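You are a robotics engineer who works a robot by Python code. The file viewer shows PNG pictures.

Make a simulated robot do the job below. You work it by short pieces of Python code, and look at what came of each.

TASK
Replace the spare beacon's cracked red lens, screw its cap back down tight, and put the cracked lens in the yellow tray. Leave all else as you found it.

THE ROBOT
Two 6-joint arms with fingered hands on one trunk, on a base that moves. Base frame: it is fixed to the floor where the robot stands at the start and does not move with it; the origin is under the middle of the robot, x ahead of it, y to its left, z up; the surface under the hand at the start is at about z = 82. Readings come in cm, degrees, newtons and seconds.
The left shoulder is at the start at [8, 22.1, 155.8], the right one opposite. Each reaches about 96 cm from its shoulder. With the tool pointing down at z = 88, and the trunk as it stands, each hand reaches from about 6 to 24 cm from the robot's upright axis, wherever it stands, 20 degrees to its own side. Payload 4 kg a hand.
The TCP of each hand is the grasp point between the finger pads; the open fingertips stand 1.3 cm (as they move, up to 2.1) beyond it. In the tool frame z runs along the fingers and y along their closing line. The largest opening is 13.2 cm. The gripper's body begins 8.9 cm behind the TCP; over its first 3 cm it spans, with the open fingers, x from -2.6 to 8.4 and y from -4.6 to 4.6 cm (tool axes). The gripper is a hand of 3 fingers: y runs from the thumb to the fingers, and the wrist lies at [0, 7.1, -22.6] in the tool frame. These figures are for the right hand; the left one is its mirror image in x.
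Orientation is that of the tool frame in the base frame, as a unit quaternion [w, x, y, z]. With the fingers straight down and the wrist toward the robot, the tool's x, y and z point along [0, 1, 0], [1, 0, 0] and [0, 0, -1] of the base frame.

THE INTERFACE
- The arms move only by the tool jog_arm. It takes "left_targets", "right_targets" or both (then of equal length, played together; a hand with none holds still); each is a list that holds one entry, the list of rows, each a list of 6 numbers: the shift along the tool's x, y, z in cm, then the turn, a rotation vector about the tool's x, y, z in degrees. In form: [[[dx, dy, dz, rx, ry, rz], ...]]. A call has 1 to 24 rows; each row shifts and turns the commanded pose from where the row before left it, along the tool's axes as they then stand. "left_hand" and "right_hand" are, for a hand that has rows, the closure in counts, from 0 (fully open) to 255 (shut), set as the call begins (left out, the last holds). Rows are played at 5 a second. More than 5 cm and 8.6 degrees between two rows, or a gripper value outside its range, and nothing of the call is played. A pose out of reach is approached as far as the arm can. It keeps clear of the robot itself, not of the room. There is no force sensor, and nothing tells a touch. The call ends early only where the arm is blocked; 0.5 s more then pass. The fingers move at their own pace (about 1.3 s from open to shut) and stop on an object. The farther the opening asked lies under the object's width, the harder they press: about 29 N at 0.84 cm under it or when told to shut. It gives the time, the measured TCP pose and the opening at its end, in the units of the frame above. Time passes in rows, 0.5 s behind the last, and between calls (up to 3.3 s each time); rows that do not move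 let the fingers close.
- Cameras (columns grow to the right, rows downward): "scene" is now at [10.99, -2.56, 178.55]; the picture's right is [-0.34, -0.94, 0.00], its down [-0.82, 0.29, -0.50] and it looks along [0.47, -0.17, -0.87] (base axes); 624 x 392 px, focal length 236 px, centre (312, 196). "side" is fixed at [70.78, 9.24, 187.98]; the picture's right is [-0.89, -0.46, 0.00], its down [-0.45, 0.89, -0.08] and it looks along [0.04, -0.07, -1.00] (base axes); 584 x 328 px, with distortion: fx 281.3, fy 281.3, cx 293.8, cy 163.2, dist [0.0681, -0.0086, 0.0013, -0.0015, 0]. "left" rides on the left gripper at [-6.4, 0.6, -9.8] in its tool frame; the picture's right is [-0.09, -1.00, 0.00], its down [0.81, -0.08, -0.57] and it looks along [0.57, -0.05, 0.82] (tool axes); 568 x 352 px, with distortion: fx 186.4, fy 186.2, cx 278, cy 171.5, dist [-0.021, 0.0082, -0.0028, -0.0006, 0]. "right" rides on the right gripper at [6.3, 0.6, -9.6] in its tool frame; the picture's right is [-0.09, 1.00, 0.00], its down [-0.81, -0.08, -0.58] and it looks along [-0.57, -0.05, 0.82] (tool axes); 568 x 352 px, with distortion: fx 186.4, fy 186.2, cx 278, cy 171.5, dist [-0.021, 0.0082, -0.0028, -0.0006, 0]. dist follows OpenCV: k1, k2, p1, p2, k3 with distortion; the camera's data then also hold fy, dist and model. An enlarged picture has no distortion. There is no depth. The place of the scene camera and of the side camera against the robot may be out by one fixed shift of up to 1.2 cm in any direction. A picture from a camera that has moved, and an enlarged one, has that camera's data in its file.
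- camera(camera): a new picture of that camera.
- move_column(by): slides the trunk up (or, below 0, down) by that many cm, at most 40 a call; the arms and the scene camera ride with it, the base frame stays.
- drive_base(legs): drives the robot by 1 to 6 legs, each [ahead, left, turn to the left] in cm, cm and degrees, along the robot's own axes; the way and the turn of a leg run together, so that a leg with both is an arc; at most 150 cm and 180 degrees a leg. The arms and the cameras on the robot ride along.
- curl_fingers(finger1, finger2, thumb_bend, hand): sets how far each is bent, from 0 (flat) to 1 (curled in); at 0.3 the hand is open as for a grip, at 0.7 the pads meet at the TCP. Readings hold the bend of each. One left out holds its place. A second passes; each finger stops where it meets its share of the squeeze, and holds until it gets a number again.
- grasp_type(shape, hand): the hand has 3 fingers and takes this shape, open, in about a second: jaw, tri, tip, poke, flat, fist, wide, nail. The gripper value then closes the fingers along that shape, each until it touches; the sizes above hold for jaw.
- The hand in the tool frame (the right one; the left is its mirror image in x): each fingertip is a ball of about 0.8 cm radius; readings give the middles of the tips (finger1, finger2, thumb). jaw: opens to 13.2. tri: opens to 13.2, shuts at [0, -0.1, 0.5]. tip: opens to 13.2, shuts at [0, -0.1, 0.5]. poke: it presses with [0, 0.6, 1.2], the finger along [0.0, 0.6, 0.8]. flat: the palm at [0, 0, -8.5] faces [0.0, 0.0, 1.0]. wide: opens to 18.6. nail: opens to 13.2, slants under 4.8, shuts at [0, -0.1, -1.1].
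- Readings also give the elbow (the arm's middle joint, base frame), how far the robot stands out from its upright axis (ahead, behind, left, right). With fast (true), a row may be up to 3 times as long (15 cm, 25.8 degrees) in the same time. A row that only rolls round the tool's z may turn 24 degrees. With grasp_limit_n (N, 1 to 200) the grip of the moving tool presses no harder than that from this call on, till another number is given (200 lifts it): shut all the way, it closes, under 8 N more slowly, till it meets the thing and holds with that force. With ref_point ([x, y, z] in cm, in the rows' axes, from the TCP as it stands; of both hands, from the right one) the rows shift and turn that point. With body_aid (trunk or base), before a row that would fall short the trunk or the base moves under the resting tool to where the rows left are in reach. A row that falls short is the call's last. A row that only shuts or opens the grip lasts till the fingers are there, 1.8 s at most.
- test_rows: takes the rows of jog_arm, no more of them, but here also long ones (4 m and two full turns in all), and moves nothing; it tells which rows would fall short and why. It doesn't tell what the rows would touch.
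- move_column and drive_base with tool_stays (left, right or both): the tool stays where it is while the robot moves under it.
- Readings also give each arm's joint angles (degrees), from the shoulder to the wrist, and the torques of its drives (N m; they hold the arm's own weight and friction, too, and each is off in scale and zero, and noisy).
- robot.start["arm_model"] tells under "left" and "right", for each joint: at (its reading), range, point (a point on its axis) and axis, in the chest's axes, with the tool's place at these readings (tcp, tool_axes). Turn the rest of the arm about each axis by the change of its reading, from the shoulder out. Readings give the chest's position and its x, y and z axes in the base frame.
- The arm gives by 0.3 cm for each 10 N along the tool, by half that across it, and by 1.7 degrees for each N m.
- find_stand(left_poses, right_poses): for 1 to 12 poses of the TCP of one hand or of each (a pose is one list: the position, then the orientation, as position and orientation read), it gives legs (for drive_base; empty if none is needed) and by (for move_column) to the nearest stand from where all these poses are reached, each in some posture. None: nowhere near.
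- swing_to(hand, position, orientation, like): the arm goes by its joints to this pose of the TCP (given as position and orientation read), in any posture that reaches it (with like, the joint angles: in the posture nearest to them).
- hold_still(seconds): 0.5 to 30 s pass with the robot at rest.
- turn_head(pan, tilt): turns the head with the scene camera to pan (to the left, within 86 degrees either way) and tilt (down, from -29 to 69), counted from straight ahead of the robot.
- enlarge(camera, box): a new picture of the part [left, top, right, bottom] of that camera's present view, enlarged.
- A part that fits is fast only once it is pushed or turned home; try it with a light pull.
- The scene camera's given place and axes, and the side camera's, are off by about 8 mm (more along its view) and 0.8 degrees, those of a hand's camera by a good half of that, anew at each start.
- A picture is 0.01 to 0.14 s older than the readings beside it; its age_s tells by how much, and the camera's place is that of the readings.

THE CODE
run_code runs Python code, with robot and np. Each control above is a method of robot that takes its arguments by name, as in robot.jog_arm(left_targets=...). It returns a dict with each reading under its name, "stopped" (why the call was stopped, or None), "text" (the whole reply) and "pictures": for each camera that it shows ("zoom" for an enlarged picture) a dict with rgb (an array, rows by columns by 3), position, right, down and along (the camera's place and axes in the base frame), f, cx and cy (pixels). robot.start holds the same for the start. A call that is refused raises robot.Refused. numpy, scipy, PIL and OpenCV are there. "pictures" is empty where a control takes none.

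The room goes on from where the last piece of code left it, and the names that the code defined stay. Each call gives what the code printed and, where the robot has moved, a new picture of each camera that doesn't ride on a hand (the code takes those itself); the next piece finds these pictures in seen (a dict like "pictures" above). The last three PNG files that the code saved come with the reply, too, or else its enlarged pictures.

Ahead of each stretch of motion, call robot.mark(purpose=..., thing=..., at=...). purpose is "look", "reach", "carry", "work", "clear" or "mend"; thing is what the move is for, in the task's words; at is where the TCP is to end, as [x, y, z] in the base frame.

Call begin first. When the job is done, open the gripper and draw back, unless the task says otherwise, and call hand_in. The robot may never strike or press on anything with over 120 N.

Request:
begin()

```text
The code runs in /workdir/runs/start0.
t: 0.0
left_position: [56.88, 39.93, 94.16]
left_orientation: [-0.001, 0.707, 0.707, 0.0]
left_finger_gap: 13.21
left_shape: jaw
left_bend: [0.3, 0.3, 0.3]
left_fingertips: [[-1.21, 7.4, 0.56], [1.16, 7.39, 0.51], [0.04, -7.47, 0.4]]
left_joint angles: [17.8, 37.5, 0.0, 39.5, -12.5, -115.0, -19.1]
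left_joint torques: [0.29, 17.32, 0.65, 5.55, -0.12, -0.36, -0.07]
left_elbow: [32.82, 29.96, 128.5]
right_position: [60.12, -22.03, 94.33]
right_orientation: [-0.001, 0.707, 0.707, -0.001]
right_finger_gap: 13.2
right_shape: jaw
right_bend: [0.3, 0.3, 0.3]
right_fingertips: [[1.21, 7.34, 0.56], [-1.18, 7.37, 0.58], [0.08, -7.46, 0.36]]
right_joint angles: [0.0, 38.8, 0.0, 37.3, 0.0, -115.9, 0.0]
right_joint torques: [0.23, 19.98, -0.06, 4.23, -0.07, -0.69, 0.16]
right_elbow: [34.49, -22.1, 129.01]
trunk travel left (down, up): [-81.1, 2.9]
robot x, y, heading: [-0.24, 0.09, -0.0]
stands out: [72.6, 29.0, 44.9, 29.2]
chest position: [0.61, 0.12, 155.81]
chest axes: [[1.0, 0.0, -0.0035], [0.0, 1.0, -0.0005], [0.0035, 0.0005, 1.0]]
head pan, tilt: [-19.7, 59.8]
at 0 s; pictures: scene, side
```

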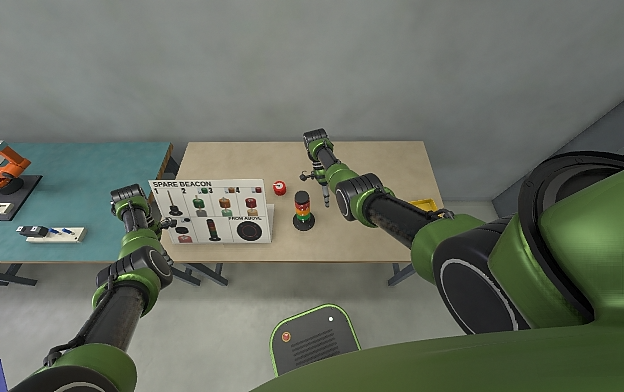

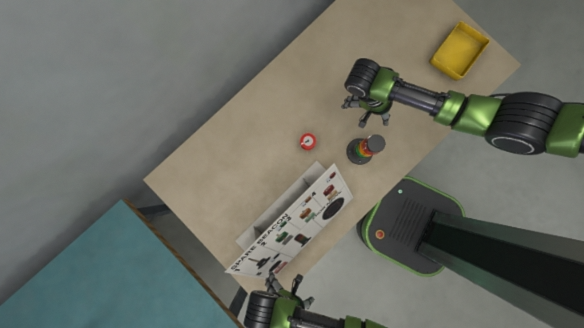

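```python
from PIL import Image
import cv2, json
def save(p,name,scale=1):
    im=Image.fromarray(np.asarray(p['rgb']).astype(np.uint8))
    if scale!=1: im=im.resize((int(im.width*scale),int(im.height*scale)),Image.LANCZOS)
    im.save(name)
def zoom(cam,box,name=None):
    r=robot.enlarge(camera=cam,box=box)
    p=r['pictures']['zoom']
    if name: save(p,name)
    return p
z1=zoom('scene',[140,170,285,255],'a.png')
z2=zoom('scene',[260,170,340,240],'b.png')
z3=zoom('side',[285,115,400,180],'c.png')
print(z1['rgb'].shape,{k:v for k,v in z1.items() if k!='rgb'})
print(robot.start.keys())
print(robot.start['arm_model'])
```

```text
(392, 624, 3) {'position': array([ 10.99,  -2.56, 178.55]), 'right': array([-0.3372, -0.9414,  0.0016]), 'down': array([-0.8152,  0.2911, -0.5007]), 'along': array([ 0.4709, -0.1702, -0.8656]), 'f': 1017.2, 'cx': 740.2, 'cy': 125.0, 'age_s': 0.049}
dict_keys(['stopped', 'text', 't', 'left_position', 'left_orientation', 'left_finger_gap', 'left_shape', 'left_bend', 'left_fingertips', 'left_joint angles', 'left_joint torques', 'left_elbow', 'right_position', 'right_orientation', 'right_finger_gap', 'right_shape', 'right_bend', 'right_fingertips', 'right_joint angles', 'right_joint torques', 'right_elbow', 'trunk travel left (down, up)', 'robot x, y, heading', 'stands out', 'chest position', 'chest axes', 'head pan, tilt', 'pictures', 'arm_model'])
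{'left': {'at': [17.76, 37.51, 0.0, 39.55, -12.46, -115.03, -19.14], 'range': [[-107.0, 107.0], [-66.0, 124.0], [0.0, 0.0], [2.0, 147.0], [-164.0, 164.0], [-115.0, 115.0], [-172.0, 172.0]], 'point': [[7.42, 22.0, 10.41], [7.46, 22.01, 0.05], [14.01, 24.1, -8.85], [32.16, 29.9, -27.3], [41.53, 32.9, -33.41], [63.13, 39.82, -38.54], [58.67, 39.82, -43.93]], 'axis': [[-0.0035, -0.0005, 1.0], [0.3051, -0.9523, 0.0006], [0.0, 0.0, 0.0], [0.3051, -0.9523, 0.0006], [-0.9289, -0.2974, 0.2206], [0.2526, -0.9445, -0.2098], [0.6384, -0.0003, 0.7697]], 'slides': [False, False, False, False, False, False, False], 'tcp': [56.19, 39.83, -61.14], 'tool_axes': [[-0.0002, 1.0, 0.0006], [1.0, 0.0002, 0.0058], [0.0058, 0.0006, -1.0]]}, 'right': {'at': [0.0, 38.78, 0.0, 37.26, 0.0, -115.91, 0.0], 'range': [[-107.0, 107.0], [-66.0, 124.0], [0.0, 0.0], [2.0, 147.0], [-164.0, 164.0], [-115.0, 115.0], [-172.0, 172.0]], 'point': [[7.42, -22.16, 10.39], [7.46, -22.16, 0.03], [14.53, -22.15, -8.72], [34.0, -22.15, -26.73], [43.72, -22.14, -33.02], [66.31, -22.14, -38.55], [61.85, -22.14, -43.94]], 'axis': [[0.0035, 0.0005, -1.0], [0.0, -1.0, -0.0005], [0.0, 0.0, 0.0], [0.0, -1.0, -0.0005], [0.9713, 0.0001, -0.2378], [0.0, -1.0, -0.0004], [-0.6384, 0.0003, -0.7697]], 'slides': [False, False, False, False, False, False, False], 'tcp': [59.37, -22.13, -61.15], 'tool_axes': [[0.0, 1.0, 0.0004], [1.0, 0.0, 0.0057], [0.0057, 0.0004, -1.0]]}}
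at 0 s; pictures: a.png, b.png, c.png
```

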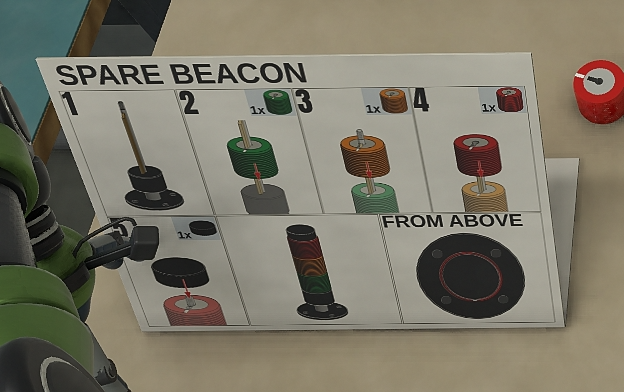

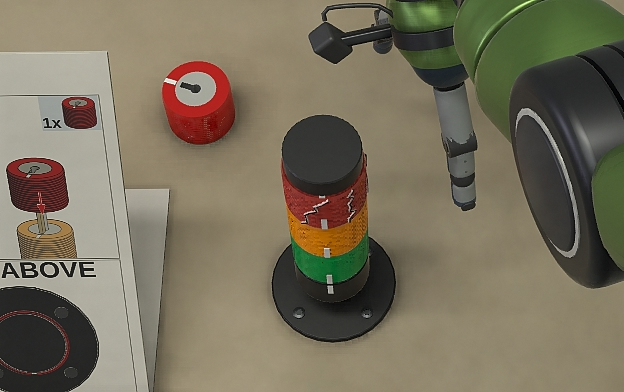

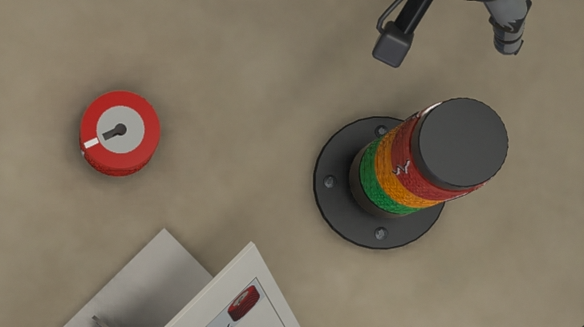

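```python
z4=zoom('scene',[148,180,218,224],'a.png')
z5=zoom('scene',[205,180,275,224],'b.png')
z6=zoom('scene',[160,205,230,249],'c.png')
```

```text
at 0 s; pictures: a.png, b.png, c.png
```

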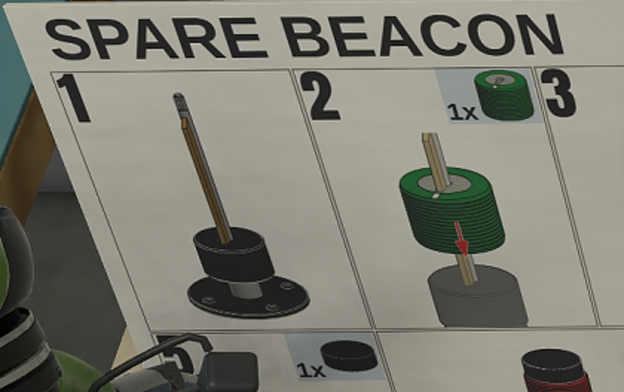

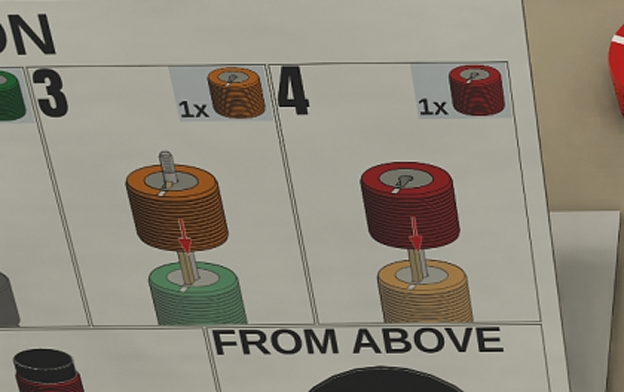

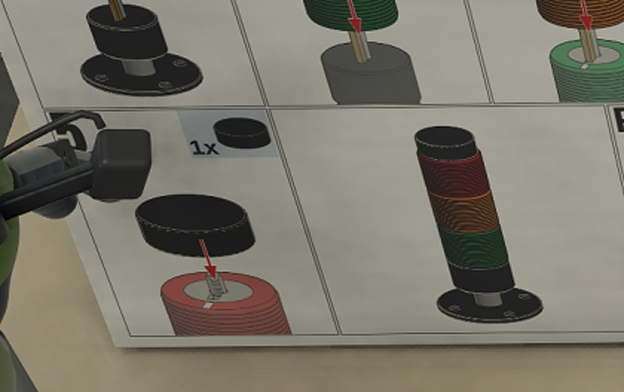

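```python
s1=zoom('scene',[268,186,340,232],'a.png')
s2=zoom('scene',[255,172,305,204],'b.png')
d2=zoom('side',[285,128,335,156],'c.png')
for p in (s1,s2,d2): print({k:v for k,v in p.items() if k!='rgb'})
```

```text
{'position': array([ 10.99,  -2.56, 178.55]), 'right': array([-0.3372, -0.9414,  0.0016]), 'down': array([-0.8152,  0.2911, -0.5007]), 'along': array([ 0.4709, -0.1702, -0.8656]), 'f': 2014.2, 'cx': 380.2, 'cy': 85.2, 'age_s': 0.049}
{'position': array([ 10.99,  -2.56, 178.55]), 'right': array([-0.3372, -0.9414,  0.0016]), 'down': array([-0.8152,  0.2911, -0.5007]), 'along': array([ 0.4709, -0.1702, -0.8656]), 'f': 2895.4, 'cx': 704.0, 'cy': 294.0, 'age_s': 0.049}
{'position': array([ 70.78,   9.24, 187.98]), 'right': array([-0.8898, -0.4563,  0.    ]), 'down': array([-0.4549,  0.8871, -0.0779]), 'along': array([ 0.0356, -0.0693, -0.997 ]), 'f': 3287.8, 'cx': 103.1, 'cy': 411.3, 'age_s': 0.052}
at 0 s; pictures: a.png, b.png, c.png
```

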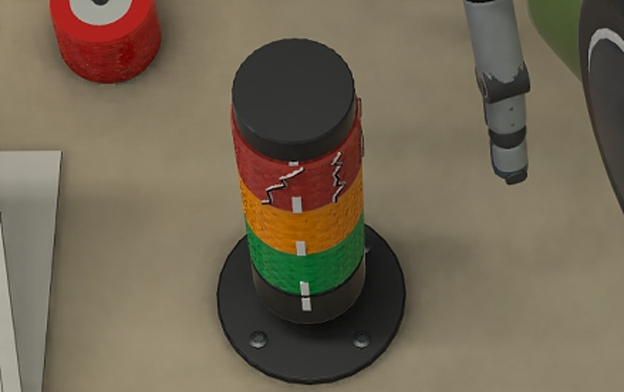

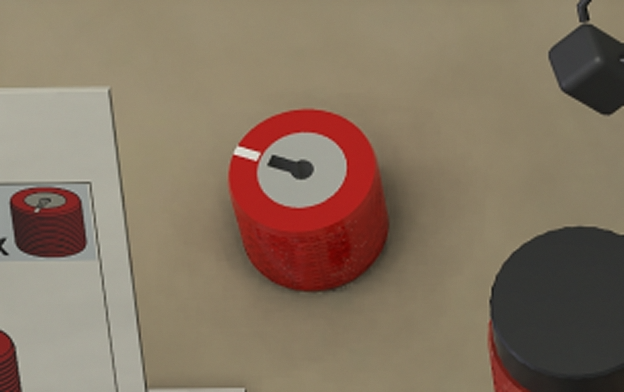

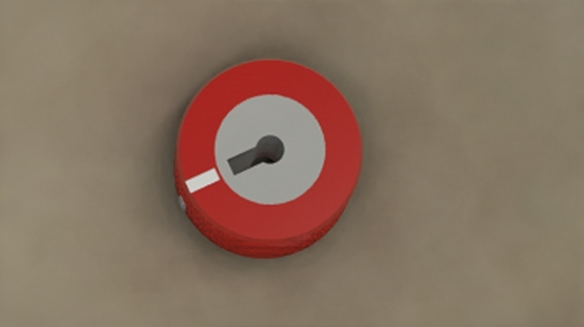

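```python
from scipy.spatial.transform import Rotation as Rot
np.set_printoptions(precision=3,suppress=True,linewidth=150)
def ray(p,u,v):
    if 'dist' in p and p['dist'] is not None:
        K=np.array([[p['f'],0,p['cx']],[0,p.get('fy',p['f']),p['cy']],[0,0,1.]])
        x,y=cv2.undistortPoints(np.array([[[u,v]]],float),K,np.array(p['dist'],float))[0,0]
    else:
        x=(u-p['cx'])/p['f']; y=(v-p['cy'])/p['f']
    d=np.array(p['along'])+x*np.array(p['right'])+y*np.array(p['down'])
    return np.array(p['position'],float), d/np.linalg.norm(d)
def onz(p,u,v,z):
    o,d=ray(p,u,v); return o+d*(z-o[2])/d[2]
def proj(p,X):
    X=np.atleast_2d(X)-np.array(p['position'])
    c=np.stack([X@np.array(p['right']),X@np.array(p['down']),X@np.array(p['along'])],1)
    if 'dist' in p and p['dist'] is not None:
        K=np.array([[p['f'],0,p['cx']],[0,p.get('fy',p['f']),p['cy']],[0,0,1.]])
        return cv2.projectPoints(c,np.zeros(3),np.zeros(3),K,np.array(p['dist'],float))[0][:,0]
    return np.stack([p['cx']+p['f']*c[:,0]/c[:,2],p['cy']+p['f']*c[:,1]/c[:,2]],1)
def tri(*rs):
    A=np.zeros((3,3));b=np.zeros(3)
    for o,d in rs:
        M=np.eye(3)-np.outer(d,d);A+=M;b+=M@o
    X=np.linalg.solve(A,b)
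    return X,[np.linalg.norm(np.cross(X-o,d)) for o,d in rs]
print('lens top',tri(ray(s2,302,169),ray(d2,270,149)))
print('cap top',tri(ray(s1,294,92),ray(z3,462,143)))
print('screw',tri(ray(s1,258,339),ray(z3,380,233)))
r=robot.camera(camera='right'); pr0=r['pictures']['right']; save(pr0,'a.png',2)
print({k:v for k,v in pr0.items() if k!='rgb'})
r=robot.camera(camera='left'); pl0=r['pictures']['left']; save(pl0,'b.png',2)
d3=zoom('side',[335,125,400,172],'c.png')
```

```text
lens top (array([73.648, -8.278, 82.804]), [np.float64(0.18977613844073446), np.float64(0.18977613844073857)])
cap top (array([ 53.991, -13.987, 101.228]), [np.float64(0.06695158815066775), np.float64(0.06695158815067301)])
screw (array([ 52.37 , -10.626,  79.617]), [np.float64(0.0735770999998748), np.float64(0.0735770999998799)])
{'position': array([ 60.65, -15.81, 103.88]), 'right': array([ 0.996, -0.092, -0.002]), 'down': array([-0.074, -0.814,  0.576]), 'along': array([-0.054, -0.573, -0.818]), 'f': 186.4, 'cx': 278.0, 'cy': 171.5, 'fy': 186.2, 'dist': array([-0.021,  0.008, -0.003, -0.001,  0.   ]), 'model': 'radial', 'age_s': 0.05}
at 0 s; pictures: a.png, b.png, c.png
```

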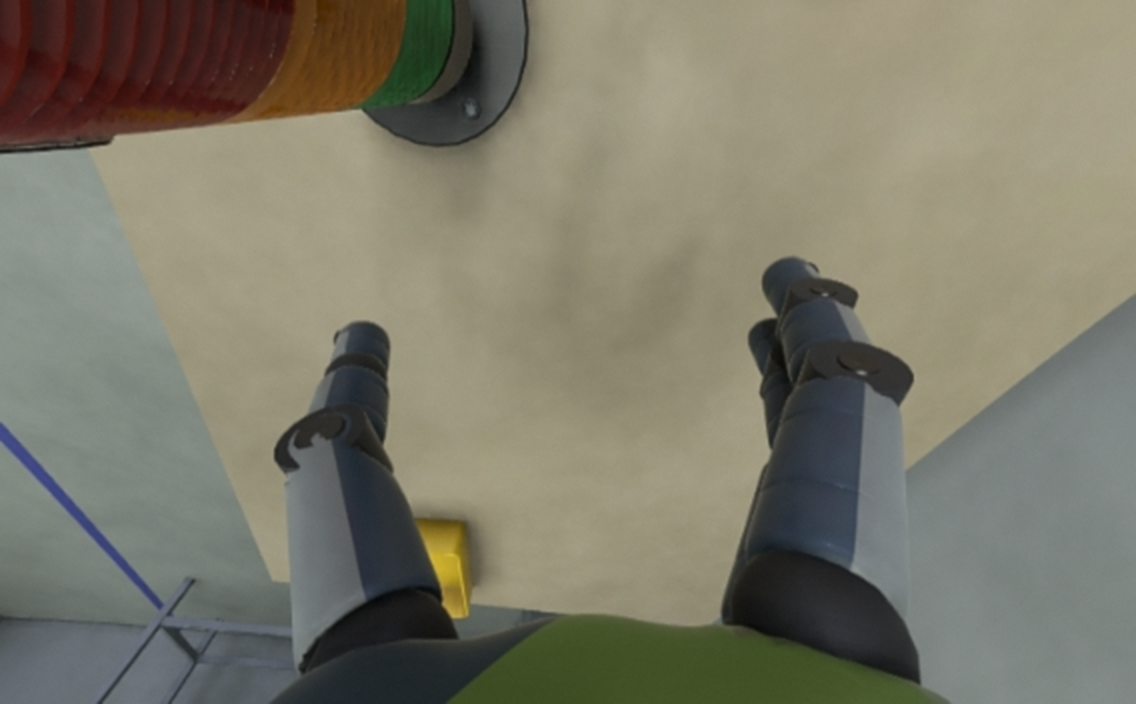

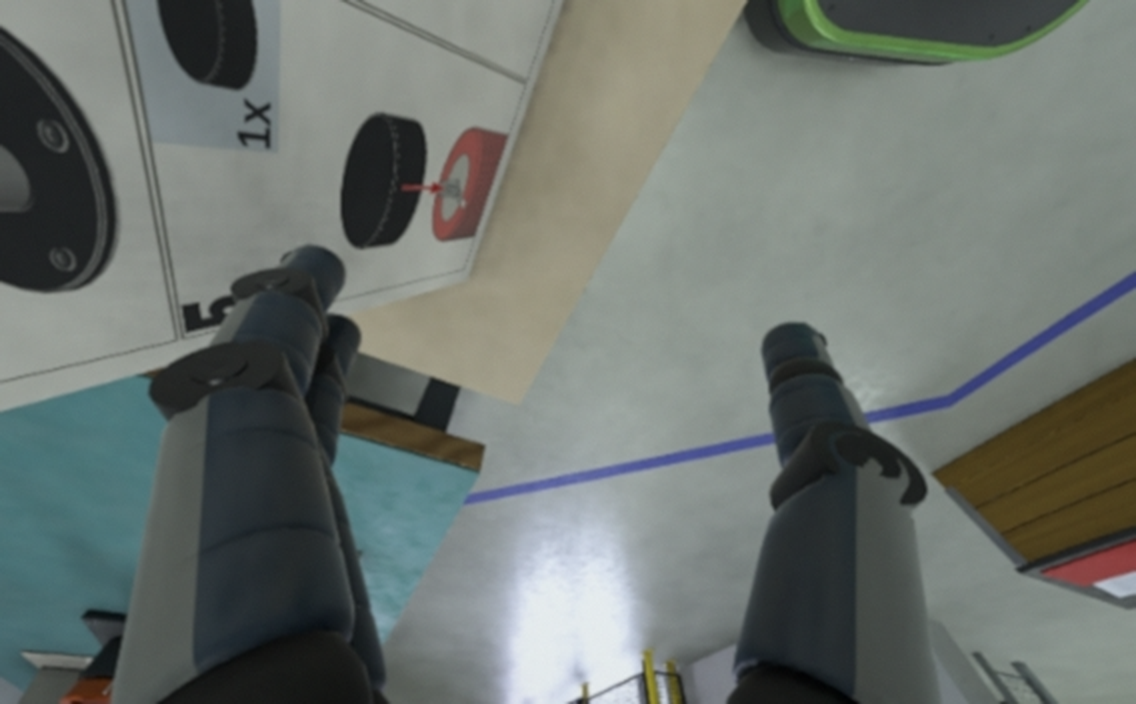

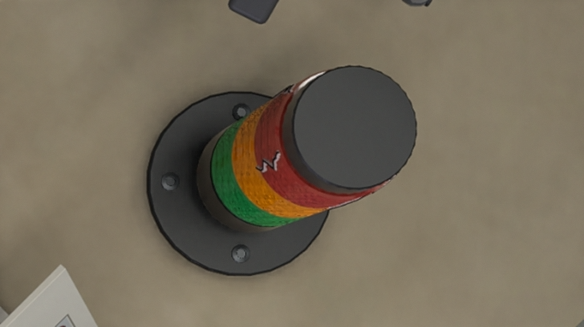

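```python
S=robot.start
def Rq(q): return Rot.from_quat([q[1],q[2],q[3],q[0]]).as_matrix()
def pose(r,h): return np.array(r[h+'_position'],float),Rq(r[h+'_orientation'])
def tips(r,h):
    p,R=pose(r,h); return p+np.array(r[h+'_fingertips'])@R.T
def draw(p,pts,name=None,scale=2,col=(0,255,255),rad=None):
    im=cv2.resize(np.asarray(p['rgb']).astype(np.uint8),None,fx=scale,fy=scale,interpolation=cv2.INTER_CUBIC)
    for X in np.atleast_2d(pts):
        u,v=(proj(p,X)[0]+0.5)*scale-0.5
        cv2.circle(im,(int(round(u)),int(round(v))),2,col,-1)
        if rad:
            d=(X-p['position'])@p['along']; cv2.circle(im,(int(round(u)),int(round(v))),int(rad*p['f']/d*scale),col,1)
    if name: Image.fromarray(im).save(name)
    return im
sc0=S['pictures']['scene']; sd0=S['pictures']['side']
TR=tips(S,'right'); TL=tips(S,'left')
print(TR,TL); print(proj(sc0,TR),proj(sc0,TL)); print(proj(sd0,TR),proj(sd0,TL))
k1=zoom('side',[330,85,410,135]); draw(k1,np.vstack([TR,pr0['position']]),'a.png',rad=0.8)
k2=zoom('side',[250,265,330,315]); draw(k2,np.vstack([TL,pl0['position']]),'b.png',rad=0.8)
k3=zoom('scene',[285,165,355,212]); draw(k3,np.vstack([TR,pr0['position']]),'c.png',rad=0.8)
```

```text
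[[ 67.458 -20.82   93.749]
 [ 67.488 -23.21   93.729]
 [ 52.659 -21.95   93.991]] [[64.279 38.721 93.588]
 [64.269 41.091 93.641]
 [49.409 39.971 93.771]]
[[307.444 175.619]
 [312.578 174.084]
 [322.004 202.704]] [[164.999 224.685]
 [158.489 226.568]
 [162.902 261.977]]
[[342.834 110.8  ]
 [345.897 104.6  ]
 [384.019 127.251]] [[269.956 276.319]
 [266.516 283.31 ]
 [309.389 302.562]]
at 0 s; pictures: a.png, b.png, c.png
```

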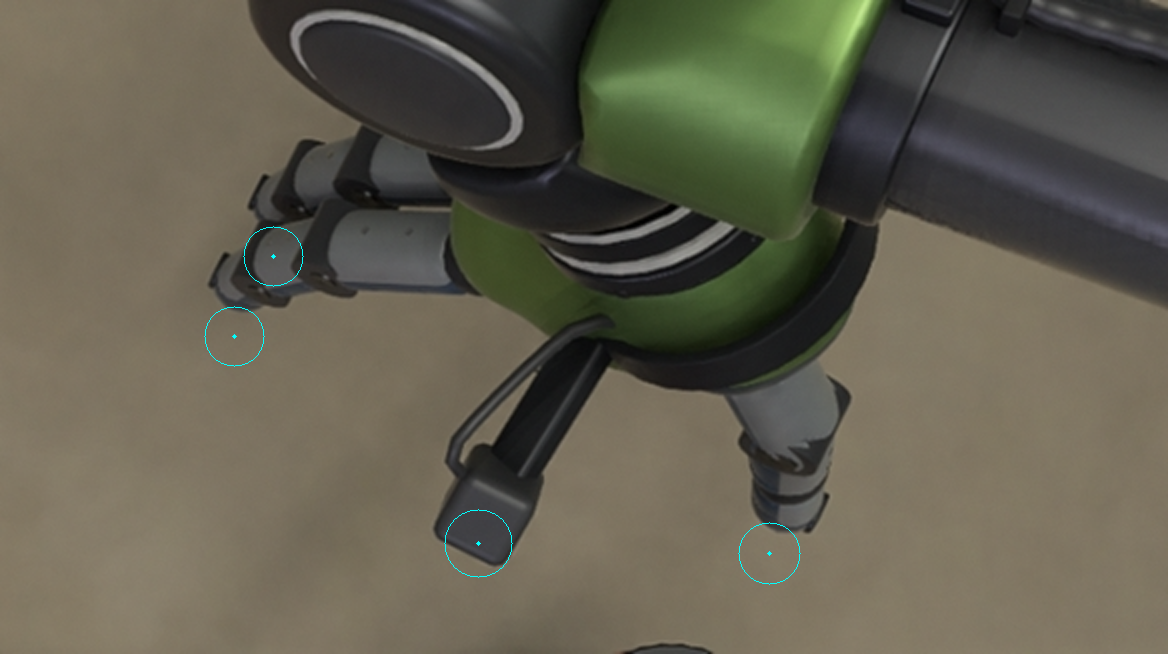

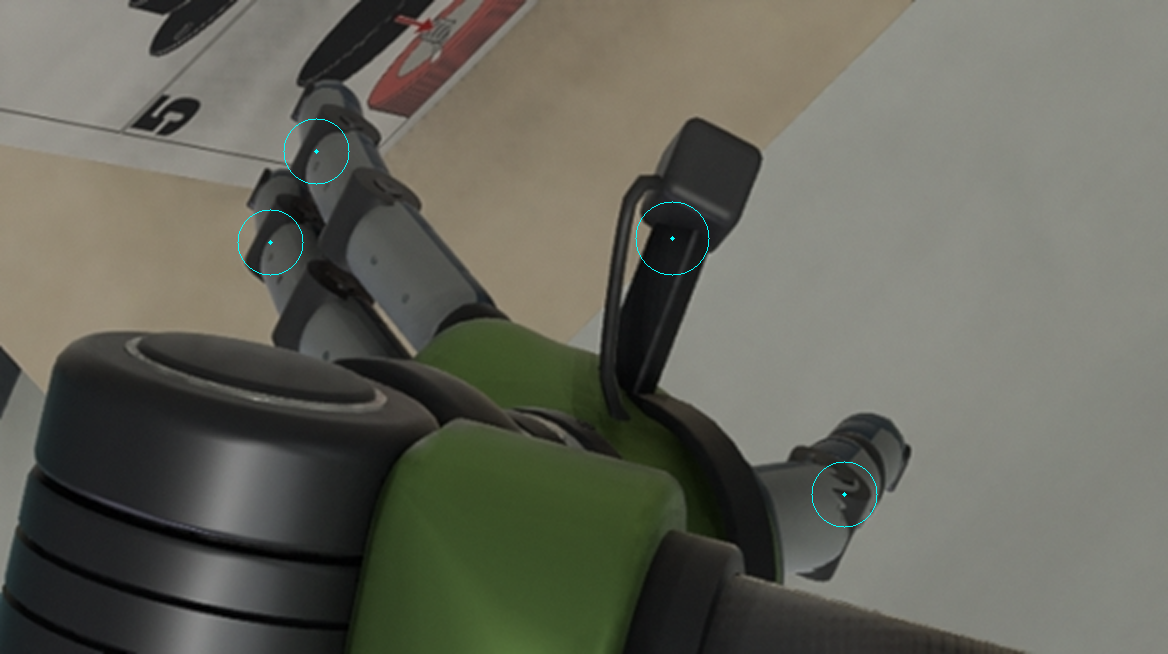

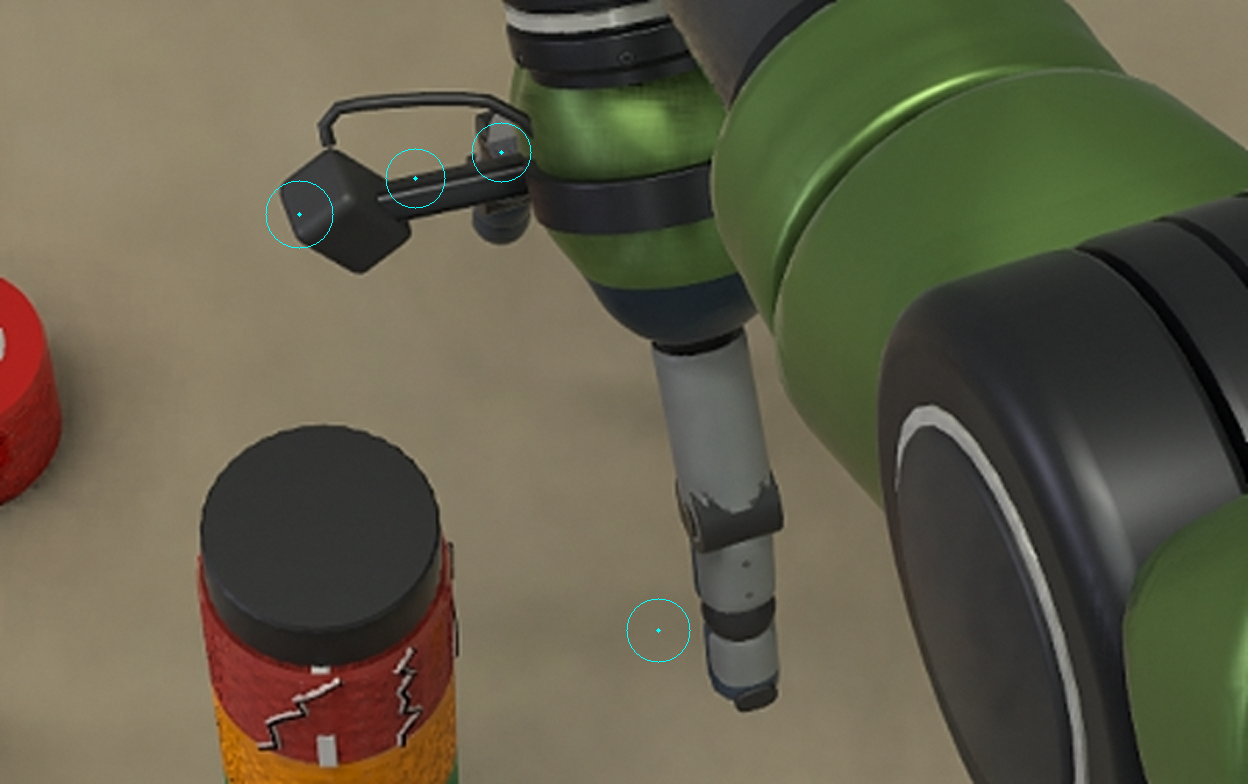

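```python
k4=zoom('scene',[135,205,215,270]); draw(k4,np.vstack([TL,pl0['position']]),'a.png',rad=0.8)
k5=zoom('side',[215,150,365,290]); save(k5,'b.png',3)
k6=zoom('scene',[140,170,285,255]); save(k6,'c.png',2)
print(k4['rgb'].shape,k5['rgb'].shape,k6['rgb'].shape)
```

```text
(392, 624, 3) (327, 584, 3) (392, 624, 3)
at 0 s; pictures: a.png, b.png, c.png
```

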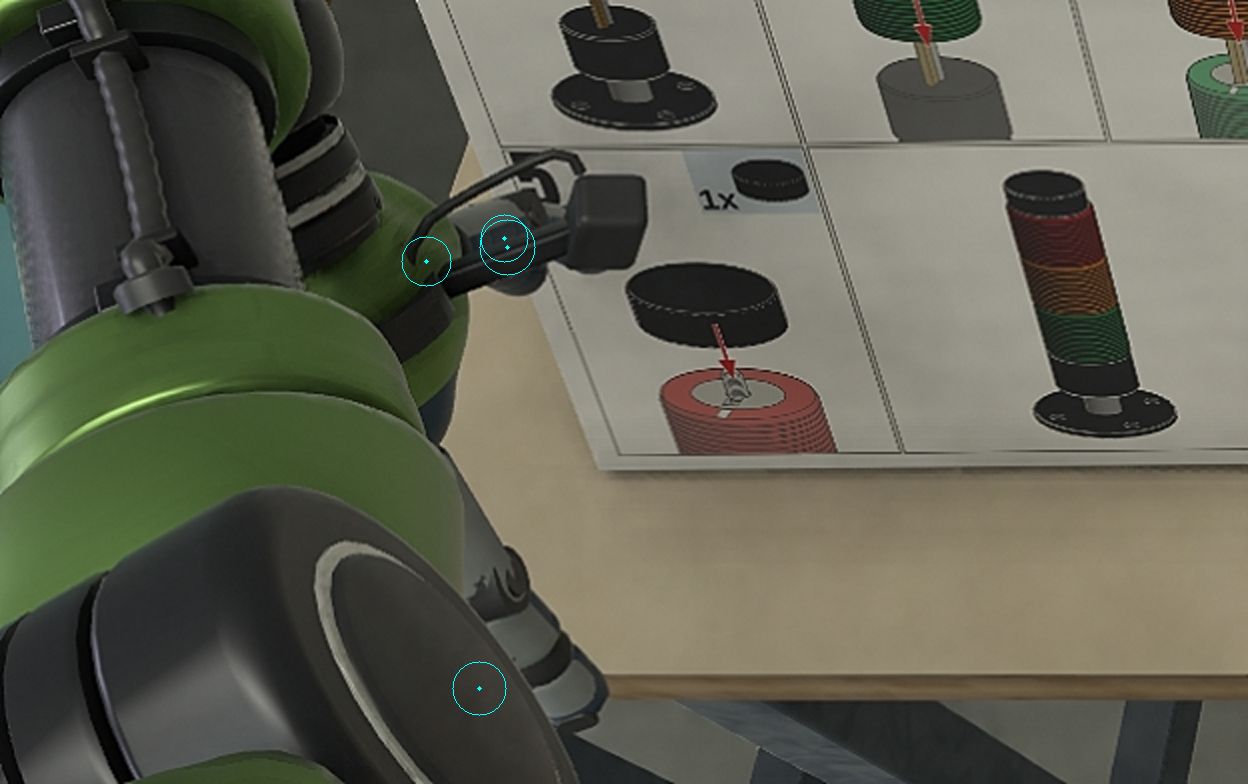

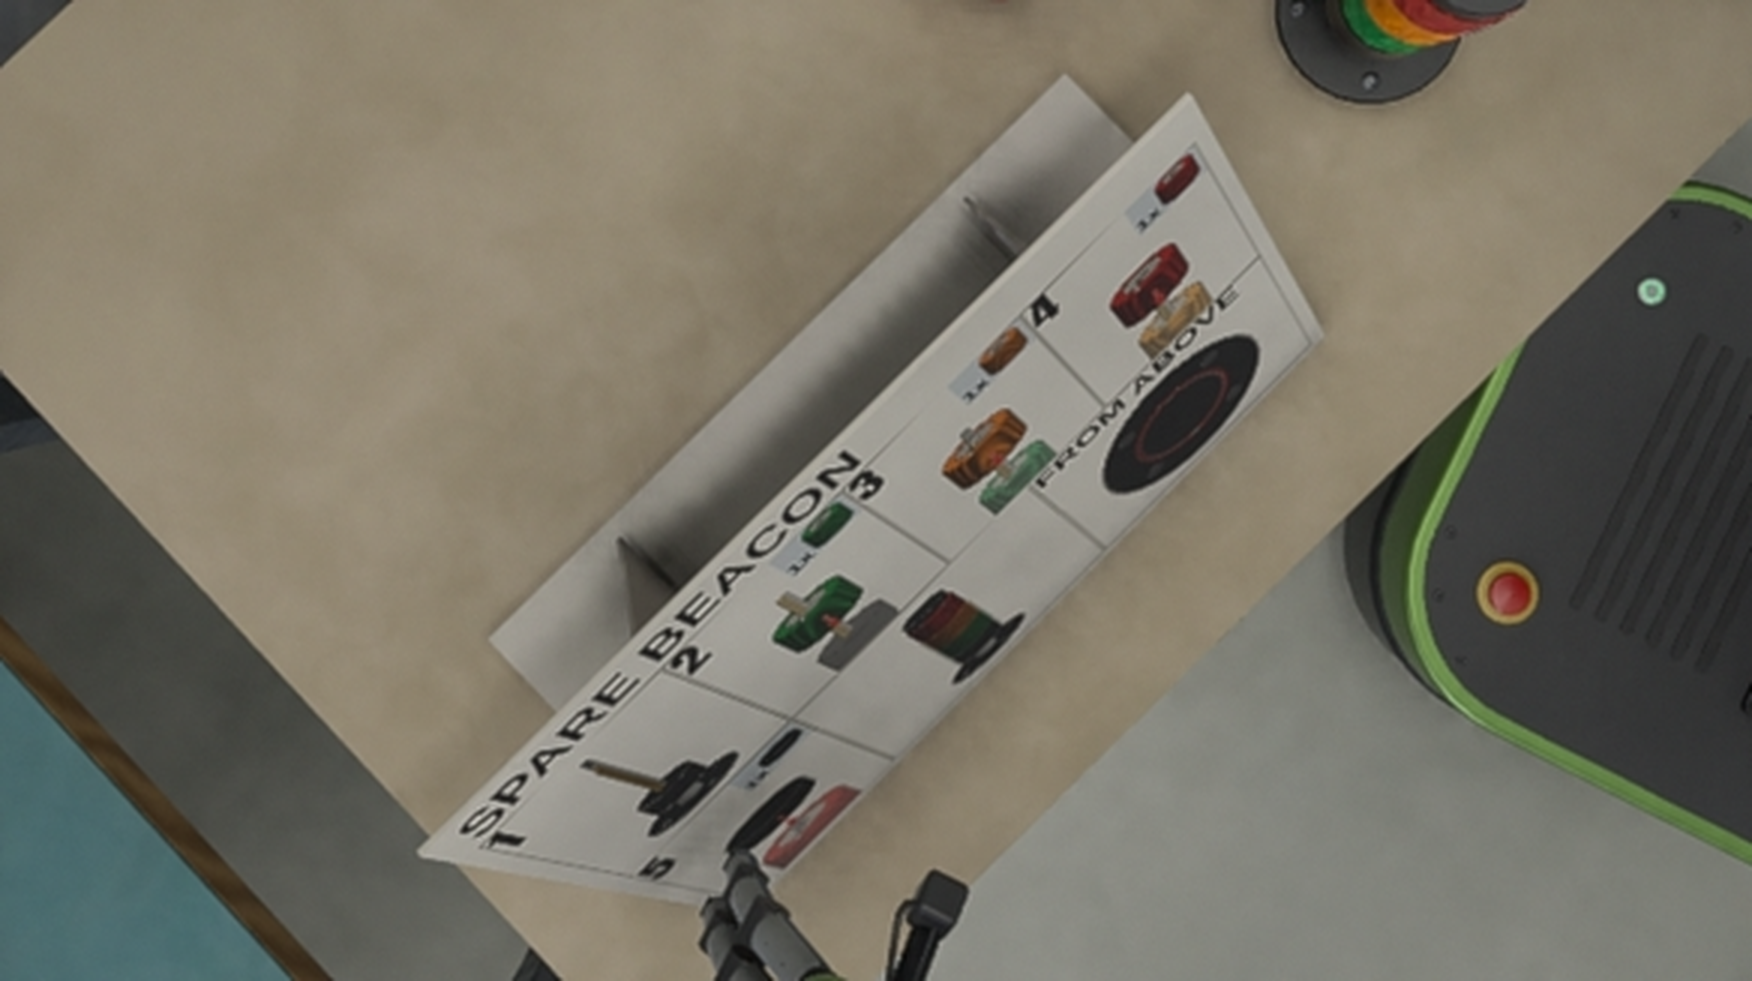

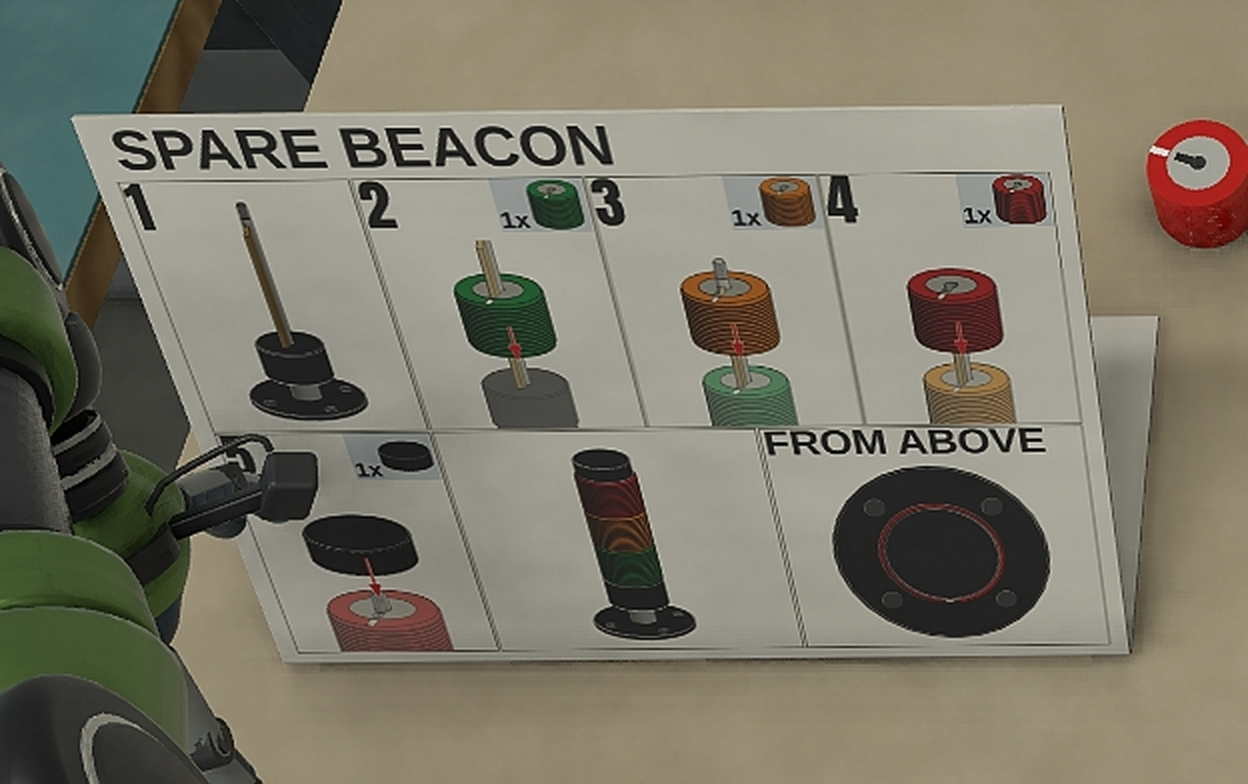

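```python
from scipy.optimize import least_squares
def px(u,v,s): return ((u+0.5)/s-0.5,(v+0.5)/s-0.5)
def corr(p,c):
    # c: 3 shift (camera axes, cm), 3 rot (camera axes, deg)
    B=np.array([p['right'],p['down'],p['along']],float).T
    U,_,Vt=np.linalg.svd(B);B=U@Vt
    B2=B@Rot.from_rotvec(np.radians(c[3:])).as_matrix()
    q=dict(p); q['position']=np.array(p['position'])+B@c[:3]; q['right'],q['down'],q['along']=B2.T
    return q
known=[('side',k1,px(240,282,2),TR[0]),('side',k1,px(279,199,2),TR[1]),('side',k1,px(787,499,2),TR[2]),
('side',k2,px(327,112,2),TL[0]),('side',k2,px(281,198,2),TL[1]),('side',k2,px(872,445,2),TL[2]),
('scene',k3,px(501,214,2),TR[0]),('scene',k3,px(743,668,2),TR[2]),('scene',k4,px(520,268,2),TL[1]),('scene',k4,px(572,692,2),TL[2])]
known[8]=('scene',k4,px(520,268,2),TL[1])
obs={'cTL':[('side',k5,px(419,853,3)),('scene',k6,px(73,116,2))],
'cTR':[('side',k5,px(1189,94,3)),('scene',k6,px(1061,105,2))],
'cBR':[('side',k5,px(1323,336,3)),('scene',k6,px(1129,653,2))],
'foot':[('side',k5,px(1065,74,3)),('scene',k6,px(1159,317,2))],
'lens':[('scene',s2,(302,169)),('side',d2,(270,149))],
'cap':[('scene',s1,(294,92)),('side',d3,(354.5,128))],
'scr1':[('scene',s1,(258,339)),('side',d3,(240,254))],
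'scr3':[('scene',s1,(366,249)),('side',d3,(241,112)),('right',pr0,px(472,108,2))],
}
names=list(obs); cams=['scene','side','right']
X0=np.array([tri(*[ray(p,*uv) for c,p,uv in obs[n]])[0] for n in names])
def res(x):
    C={c:x[6*i:6*i+6] for i,c in enumerate(cams)}; P=x[18:].reshape(-1,3); r=[]
    for c in cams:
        k=0.55 if c=='right' else 1
        r+=list(C[c][:3]/(0.8*k))+list(C[c][3:]/(0.6*k))
    for c,p,uv,X in known:
        q=corr(p,C[c]); d=(X-q['position'])@q['along']; r+=list((proj(q,X)[0]-uv)*d/p['f']/0.15)
    for n,X in zip(names,P):
        for c,p,uv in obs[n]:
            q=corr(p,C[c]); d=(X-q['position'])@q['along']; r+=list((proj(q,X)[0]-uv)*d/p['f']/0.06)
    D=dict(zip(names,P)); r.append((D['cTL'][2]-D['cTR'][2])/0.05); r.append((D['scr1'][2]-D['scr3'][2])/0.05)
    r+=list(((D['scr1']+D['scr3'])/2-D['cap'])[:2]/0.07)
    return np.array(r)
sol=least_squares(res,np.r_[np.zeros(18),X0.ravel()])
print(sol.cost,sol.fun[18:38].reshape(-1,2))
CAL={c:sol.x[6*i:6*i+6] for i,c in enumerate(cams)}; print(CAL)
PT=dict(zip(names,sol.x[18:].reshape(-1,3)))
for n in names: print(n,PT[n])
```

```text
12.326391008637232 [[ 0.579  0.18 ]
 [ 0.699  0.437]
 [-0.57  -0.004]
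 [ 0.519 -0.451]
 [ 0.657  0.414]
 [-1.654  0.75 ]
 [ 0.075 -0.03 ]
 [-0.106 -0.852]
 [ 0.094  0.646]
 [-0.042 -0.147]]
{'scene': array([-0.682, -0.116, -0.892,  0.415, -0.852, -0.23 ]), 'side': array([-0.169,  0.506,  0.517, -0.402, -0.029,  0.249]), 'right': array([-0.659, -0.589, -0.528,  0.164, -0.139, -0.05 ])}
cTL [ 76.689  39.385 108.388]
cTR [ 63.221  -0.398 108.393]
cBR [48.924  4.447 82.577]
foot [67.036 -1.737 82.243]
lens [73.112 -6.185 86.573]
cap [ 54.165 -12.047 103.602]
scr1 [52.576 -8.584 82.58 ]
scr3 [ 55.77  -15.541  82.553]
at 0 s; pictures: none, as the robot has not moved
```

```python
def cc(p,c): return corr(p,CAL[c])
def circ(c,r,n=72,a0=0,a1=360):
    a=np.radians(np.linspace(a0,a1,n)); return np.array(c)+r*np.stack([np.cos(a),np.sin(a),0*a],1)
def over(p,curves,name,scale=2,col=(0,255,255)):
    im=cv2.resize(np.asarray(p['rgb']).astype(np.uint8),None,fx=scale,fy=scale,interpolation=cv2.INTER_CUBIC)
    for C in curves:
        for u,v in (proj(p,C)+0.5)*scale-0.5:
            if abs(u)<1e4 and abs(v)<1e4: cv2.circle(im,(int(round(u)),int(round(v))),1,col,-1)
    Image.fromarray(im).save(name)
S1=cc(s1,'scene');S2=cc(s2,'scene');D2=cc(d2,'side');D3=cc(d3,'side')
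L0=PT['lens'];B=PT['cap']
print('lens r',[np.linalg.norm(onz(D2,u,v,L0[2])-L0) for u,v in [(270,59),(361,149),(179,149),(270,239)]])
print('hub r',[np.linalg.norm(onz(D2,u,v,L0[2])-L0) for u,v in [(270,94),(326,149),(215,149)]])
print('hole r',[np.linalg.norm(onz(D2,u,v,L0[2])-L0) for u,v in [(270,135),(284,149)]])
for P_,uv in ((D2,(202,180)),(S2,(246,154))):
    m=onz(P_,*uv,L0[2])-L0; print('mark',m,np.degrees(np.arctan2(m[1],m[0])))
print('cap r',[np.linalg.norm(onz(D3,u,v,B[2])-B) for u,v in [(354,66),(417,128),(293,128),(354,189)]])
def oncyl(p,u,v,c,r):
    o,d=ray(p,u,v); oo=o[:2]-c[:2]; a=d[:2]@d[:2]; b=2*oo@d[:2]; c_=oo@oo-r*r
    t=(-b-np.sqrt(b*b-4*a*c_))/(2*a); X=o+t*d; return X,np.degrees(np.arctan2(X[1]-c[1],X[0]-c[0]))
for uv in [(297,212),(301,256),(305,295),(307,310),(293,163)]: print(uv,oncyl(S1,*uv,B,3.0))
print(oncyl(S1,293,160,B,2.75))
over(S1,[circ(B,2.8),circ(B-[0,0,1.8],2.8),circ(B-[0,0,1.8],3),circ(B-[0,0,6.2],3,30,90,270),circ(B-[0,0,10.6],3,30,90,270),circ(B-[0,0,15],3,30,90,270)],'a.png')
over(S2,[circ(L0,3),circ(L0-[0,0,4.4],3)],'b.png')
t1=zoom('side',[420,10,500,90],'c.png')
SD=cc(sd0,'side')
for uv in [(461,21),(490,40),(459,81),(431,63)]: print('tray',onz(SD,*uv,86))
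for uv in [(143,180),(520,66)]: print('table',onz(SD,*uv,82))
```

```text
lens r [np.float64(2.8381262683050923), np.float64(2.822281525857011), np.float64(2.806317532827389), np.float64(2.774575465615556)]
hub r [np.float64(1.7433339832115806), np.float64(1.7400233591349494), np.float64(1.6930549448426582)]
hole r [np.float64(0.4630250310794391), np.float64(0.44177902303297334)]
mark [1.445 1.787 0.   ] 51.03603613528211
mark [1.37  1.876 0.   ] 53.858617421642535
cap r [np.float64(2.66874749936002), np.float64(2.684671723780293), np.float64(2.64353020714014), np.float64(2.659114081968295)]
(297, 212) (array([ 51.347, -11.018,  97.989]), np.float64(159.9490991894764))
(301, 256) (array([ 51.352, -11.003,  93.402]), np.float64(159.62992631929748))
(305, 295) (array([ 51.35 , -11.009,  88.991]), np.float64(159.75000822333863))
(307, 310) (array([ 51.341, -11.033,  87.199]), np.float64(160.238940509217))
(293, 163) (array([ 51.334, -11.053, 102.668]), np.float64(160.65000940971714))
(array([ 51.575, -11.121, 102.477]), np.float64(160.3261492729686))
tray [ 43.361 -70.237  86.   ]
tray [ 31.22  -68.253  86.   ]
tray [ 34.402 -50.116  86.   ]
tray [ 46.11  -51.789  86.   ]
table [120.725  33.584  82.   ]
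table [ 15.89  -66.972  82.   ]
at 0 s; pictures: a.png, b.png, c.png
```

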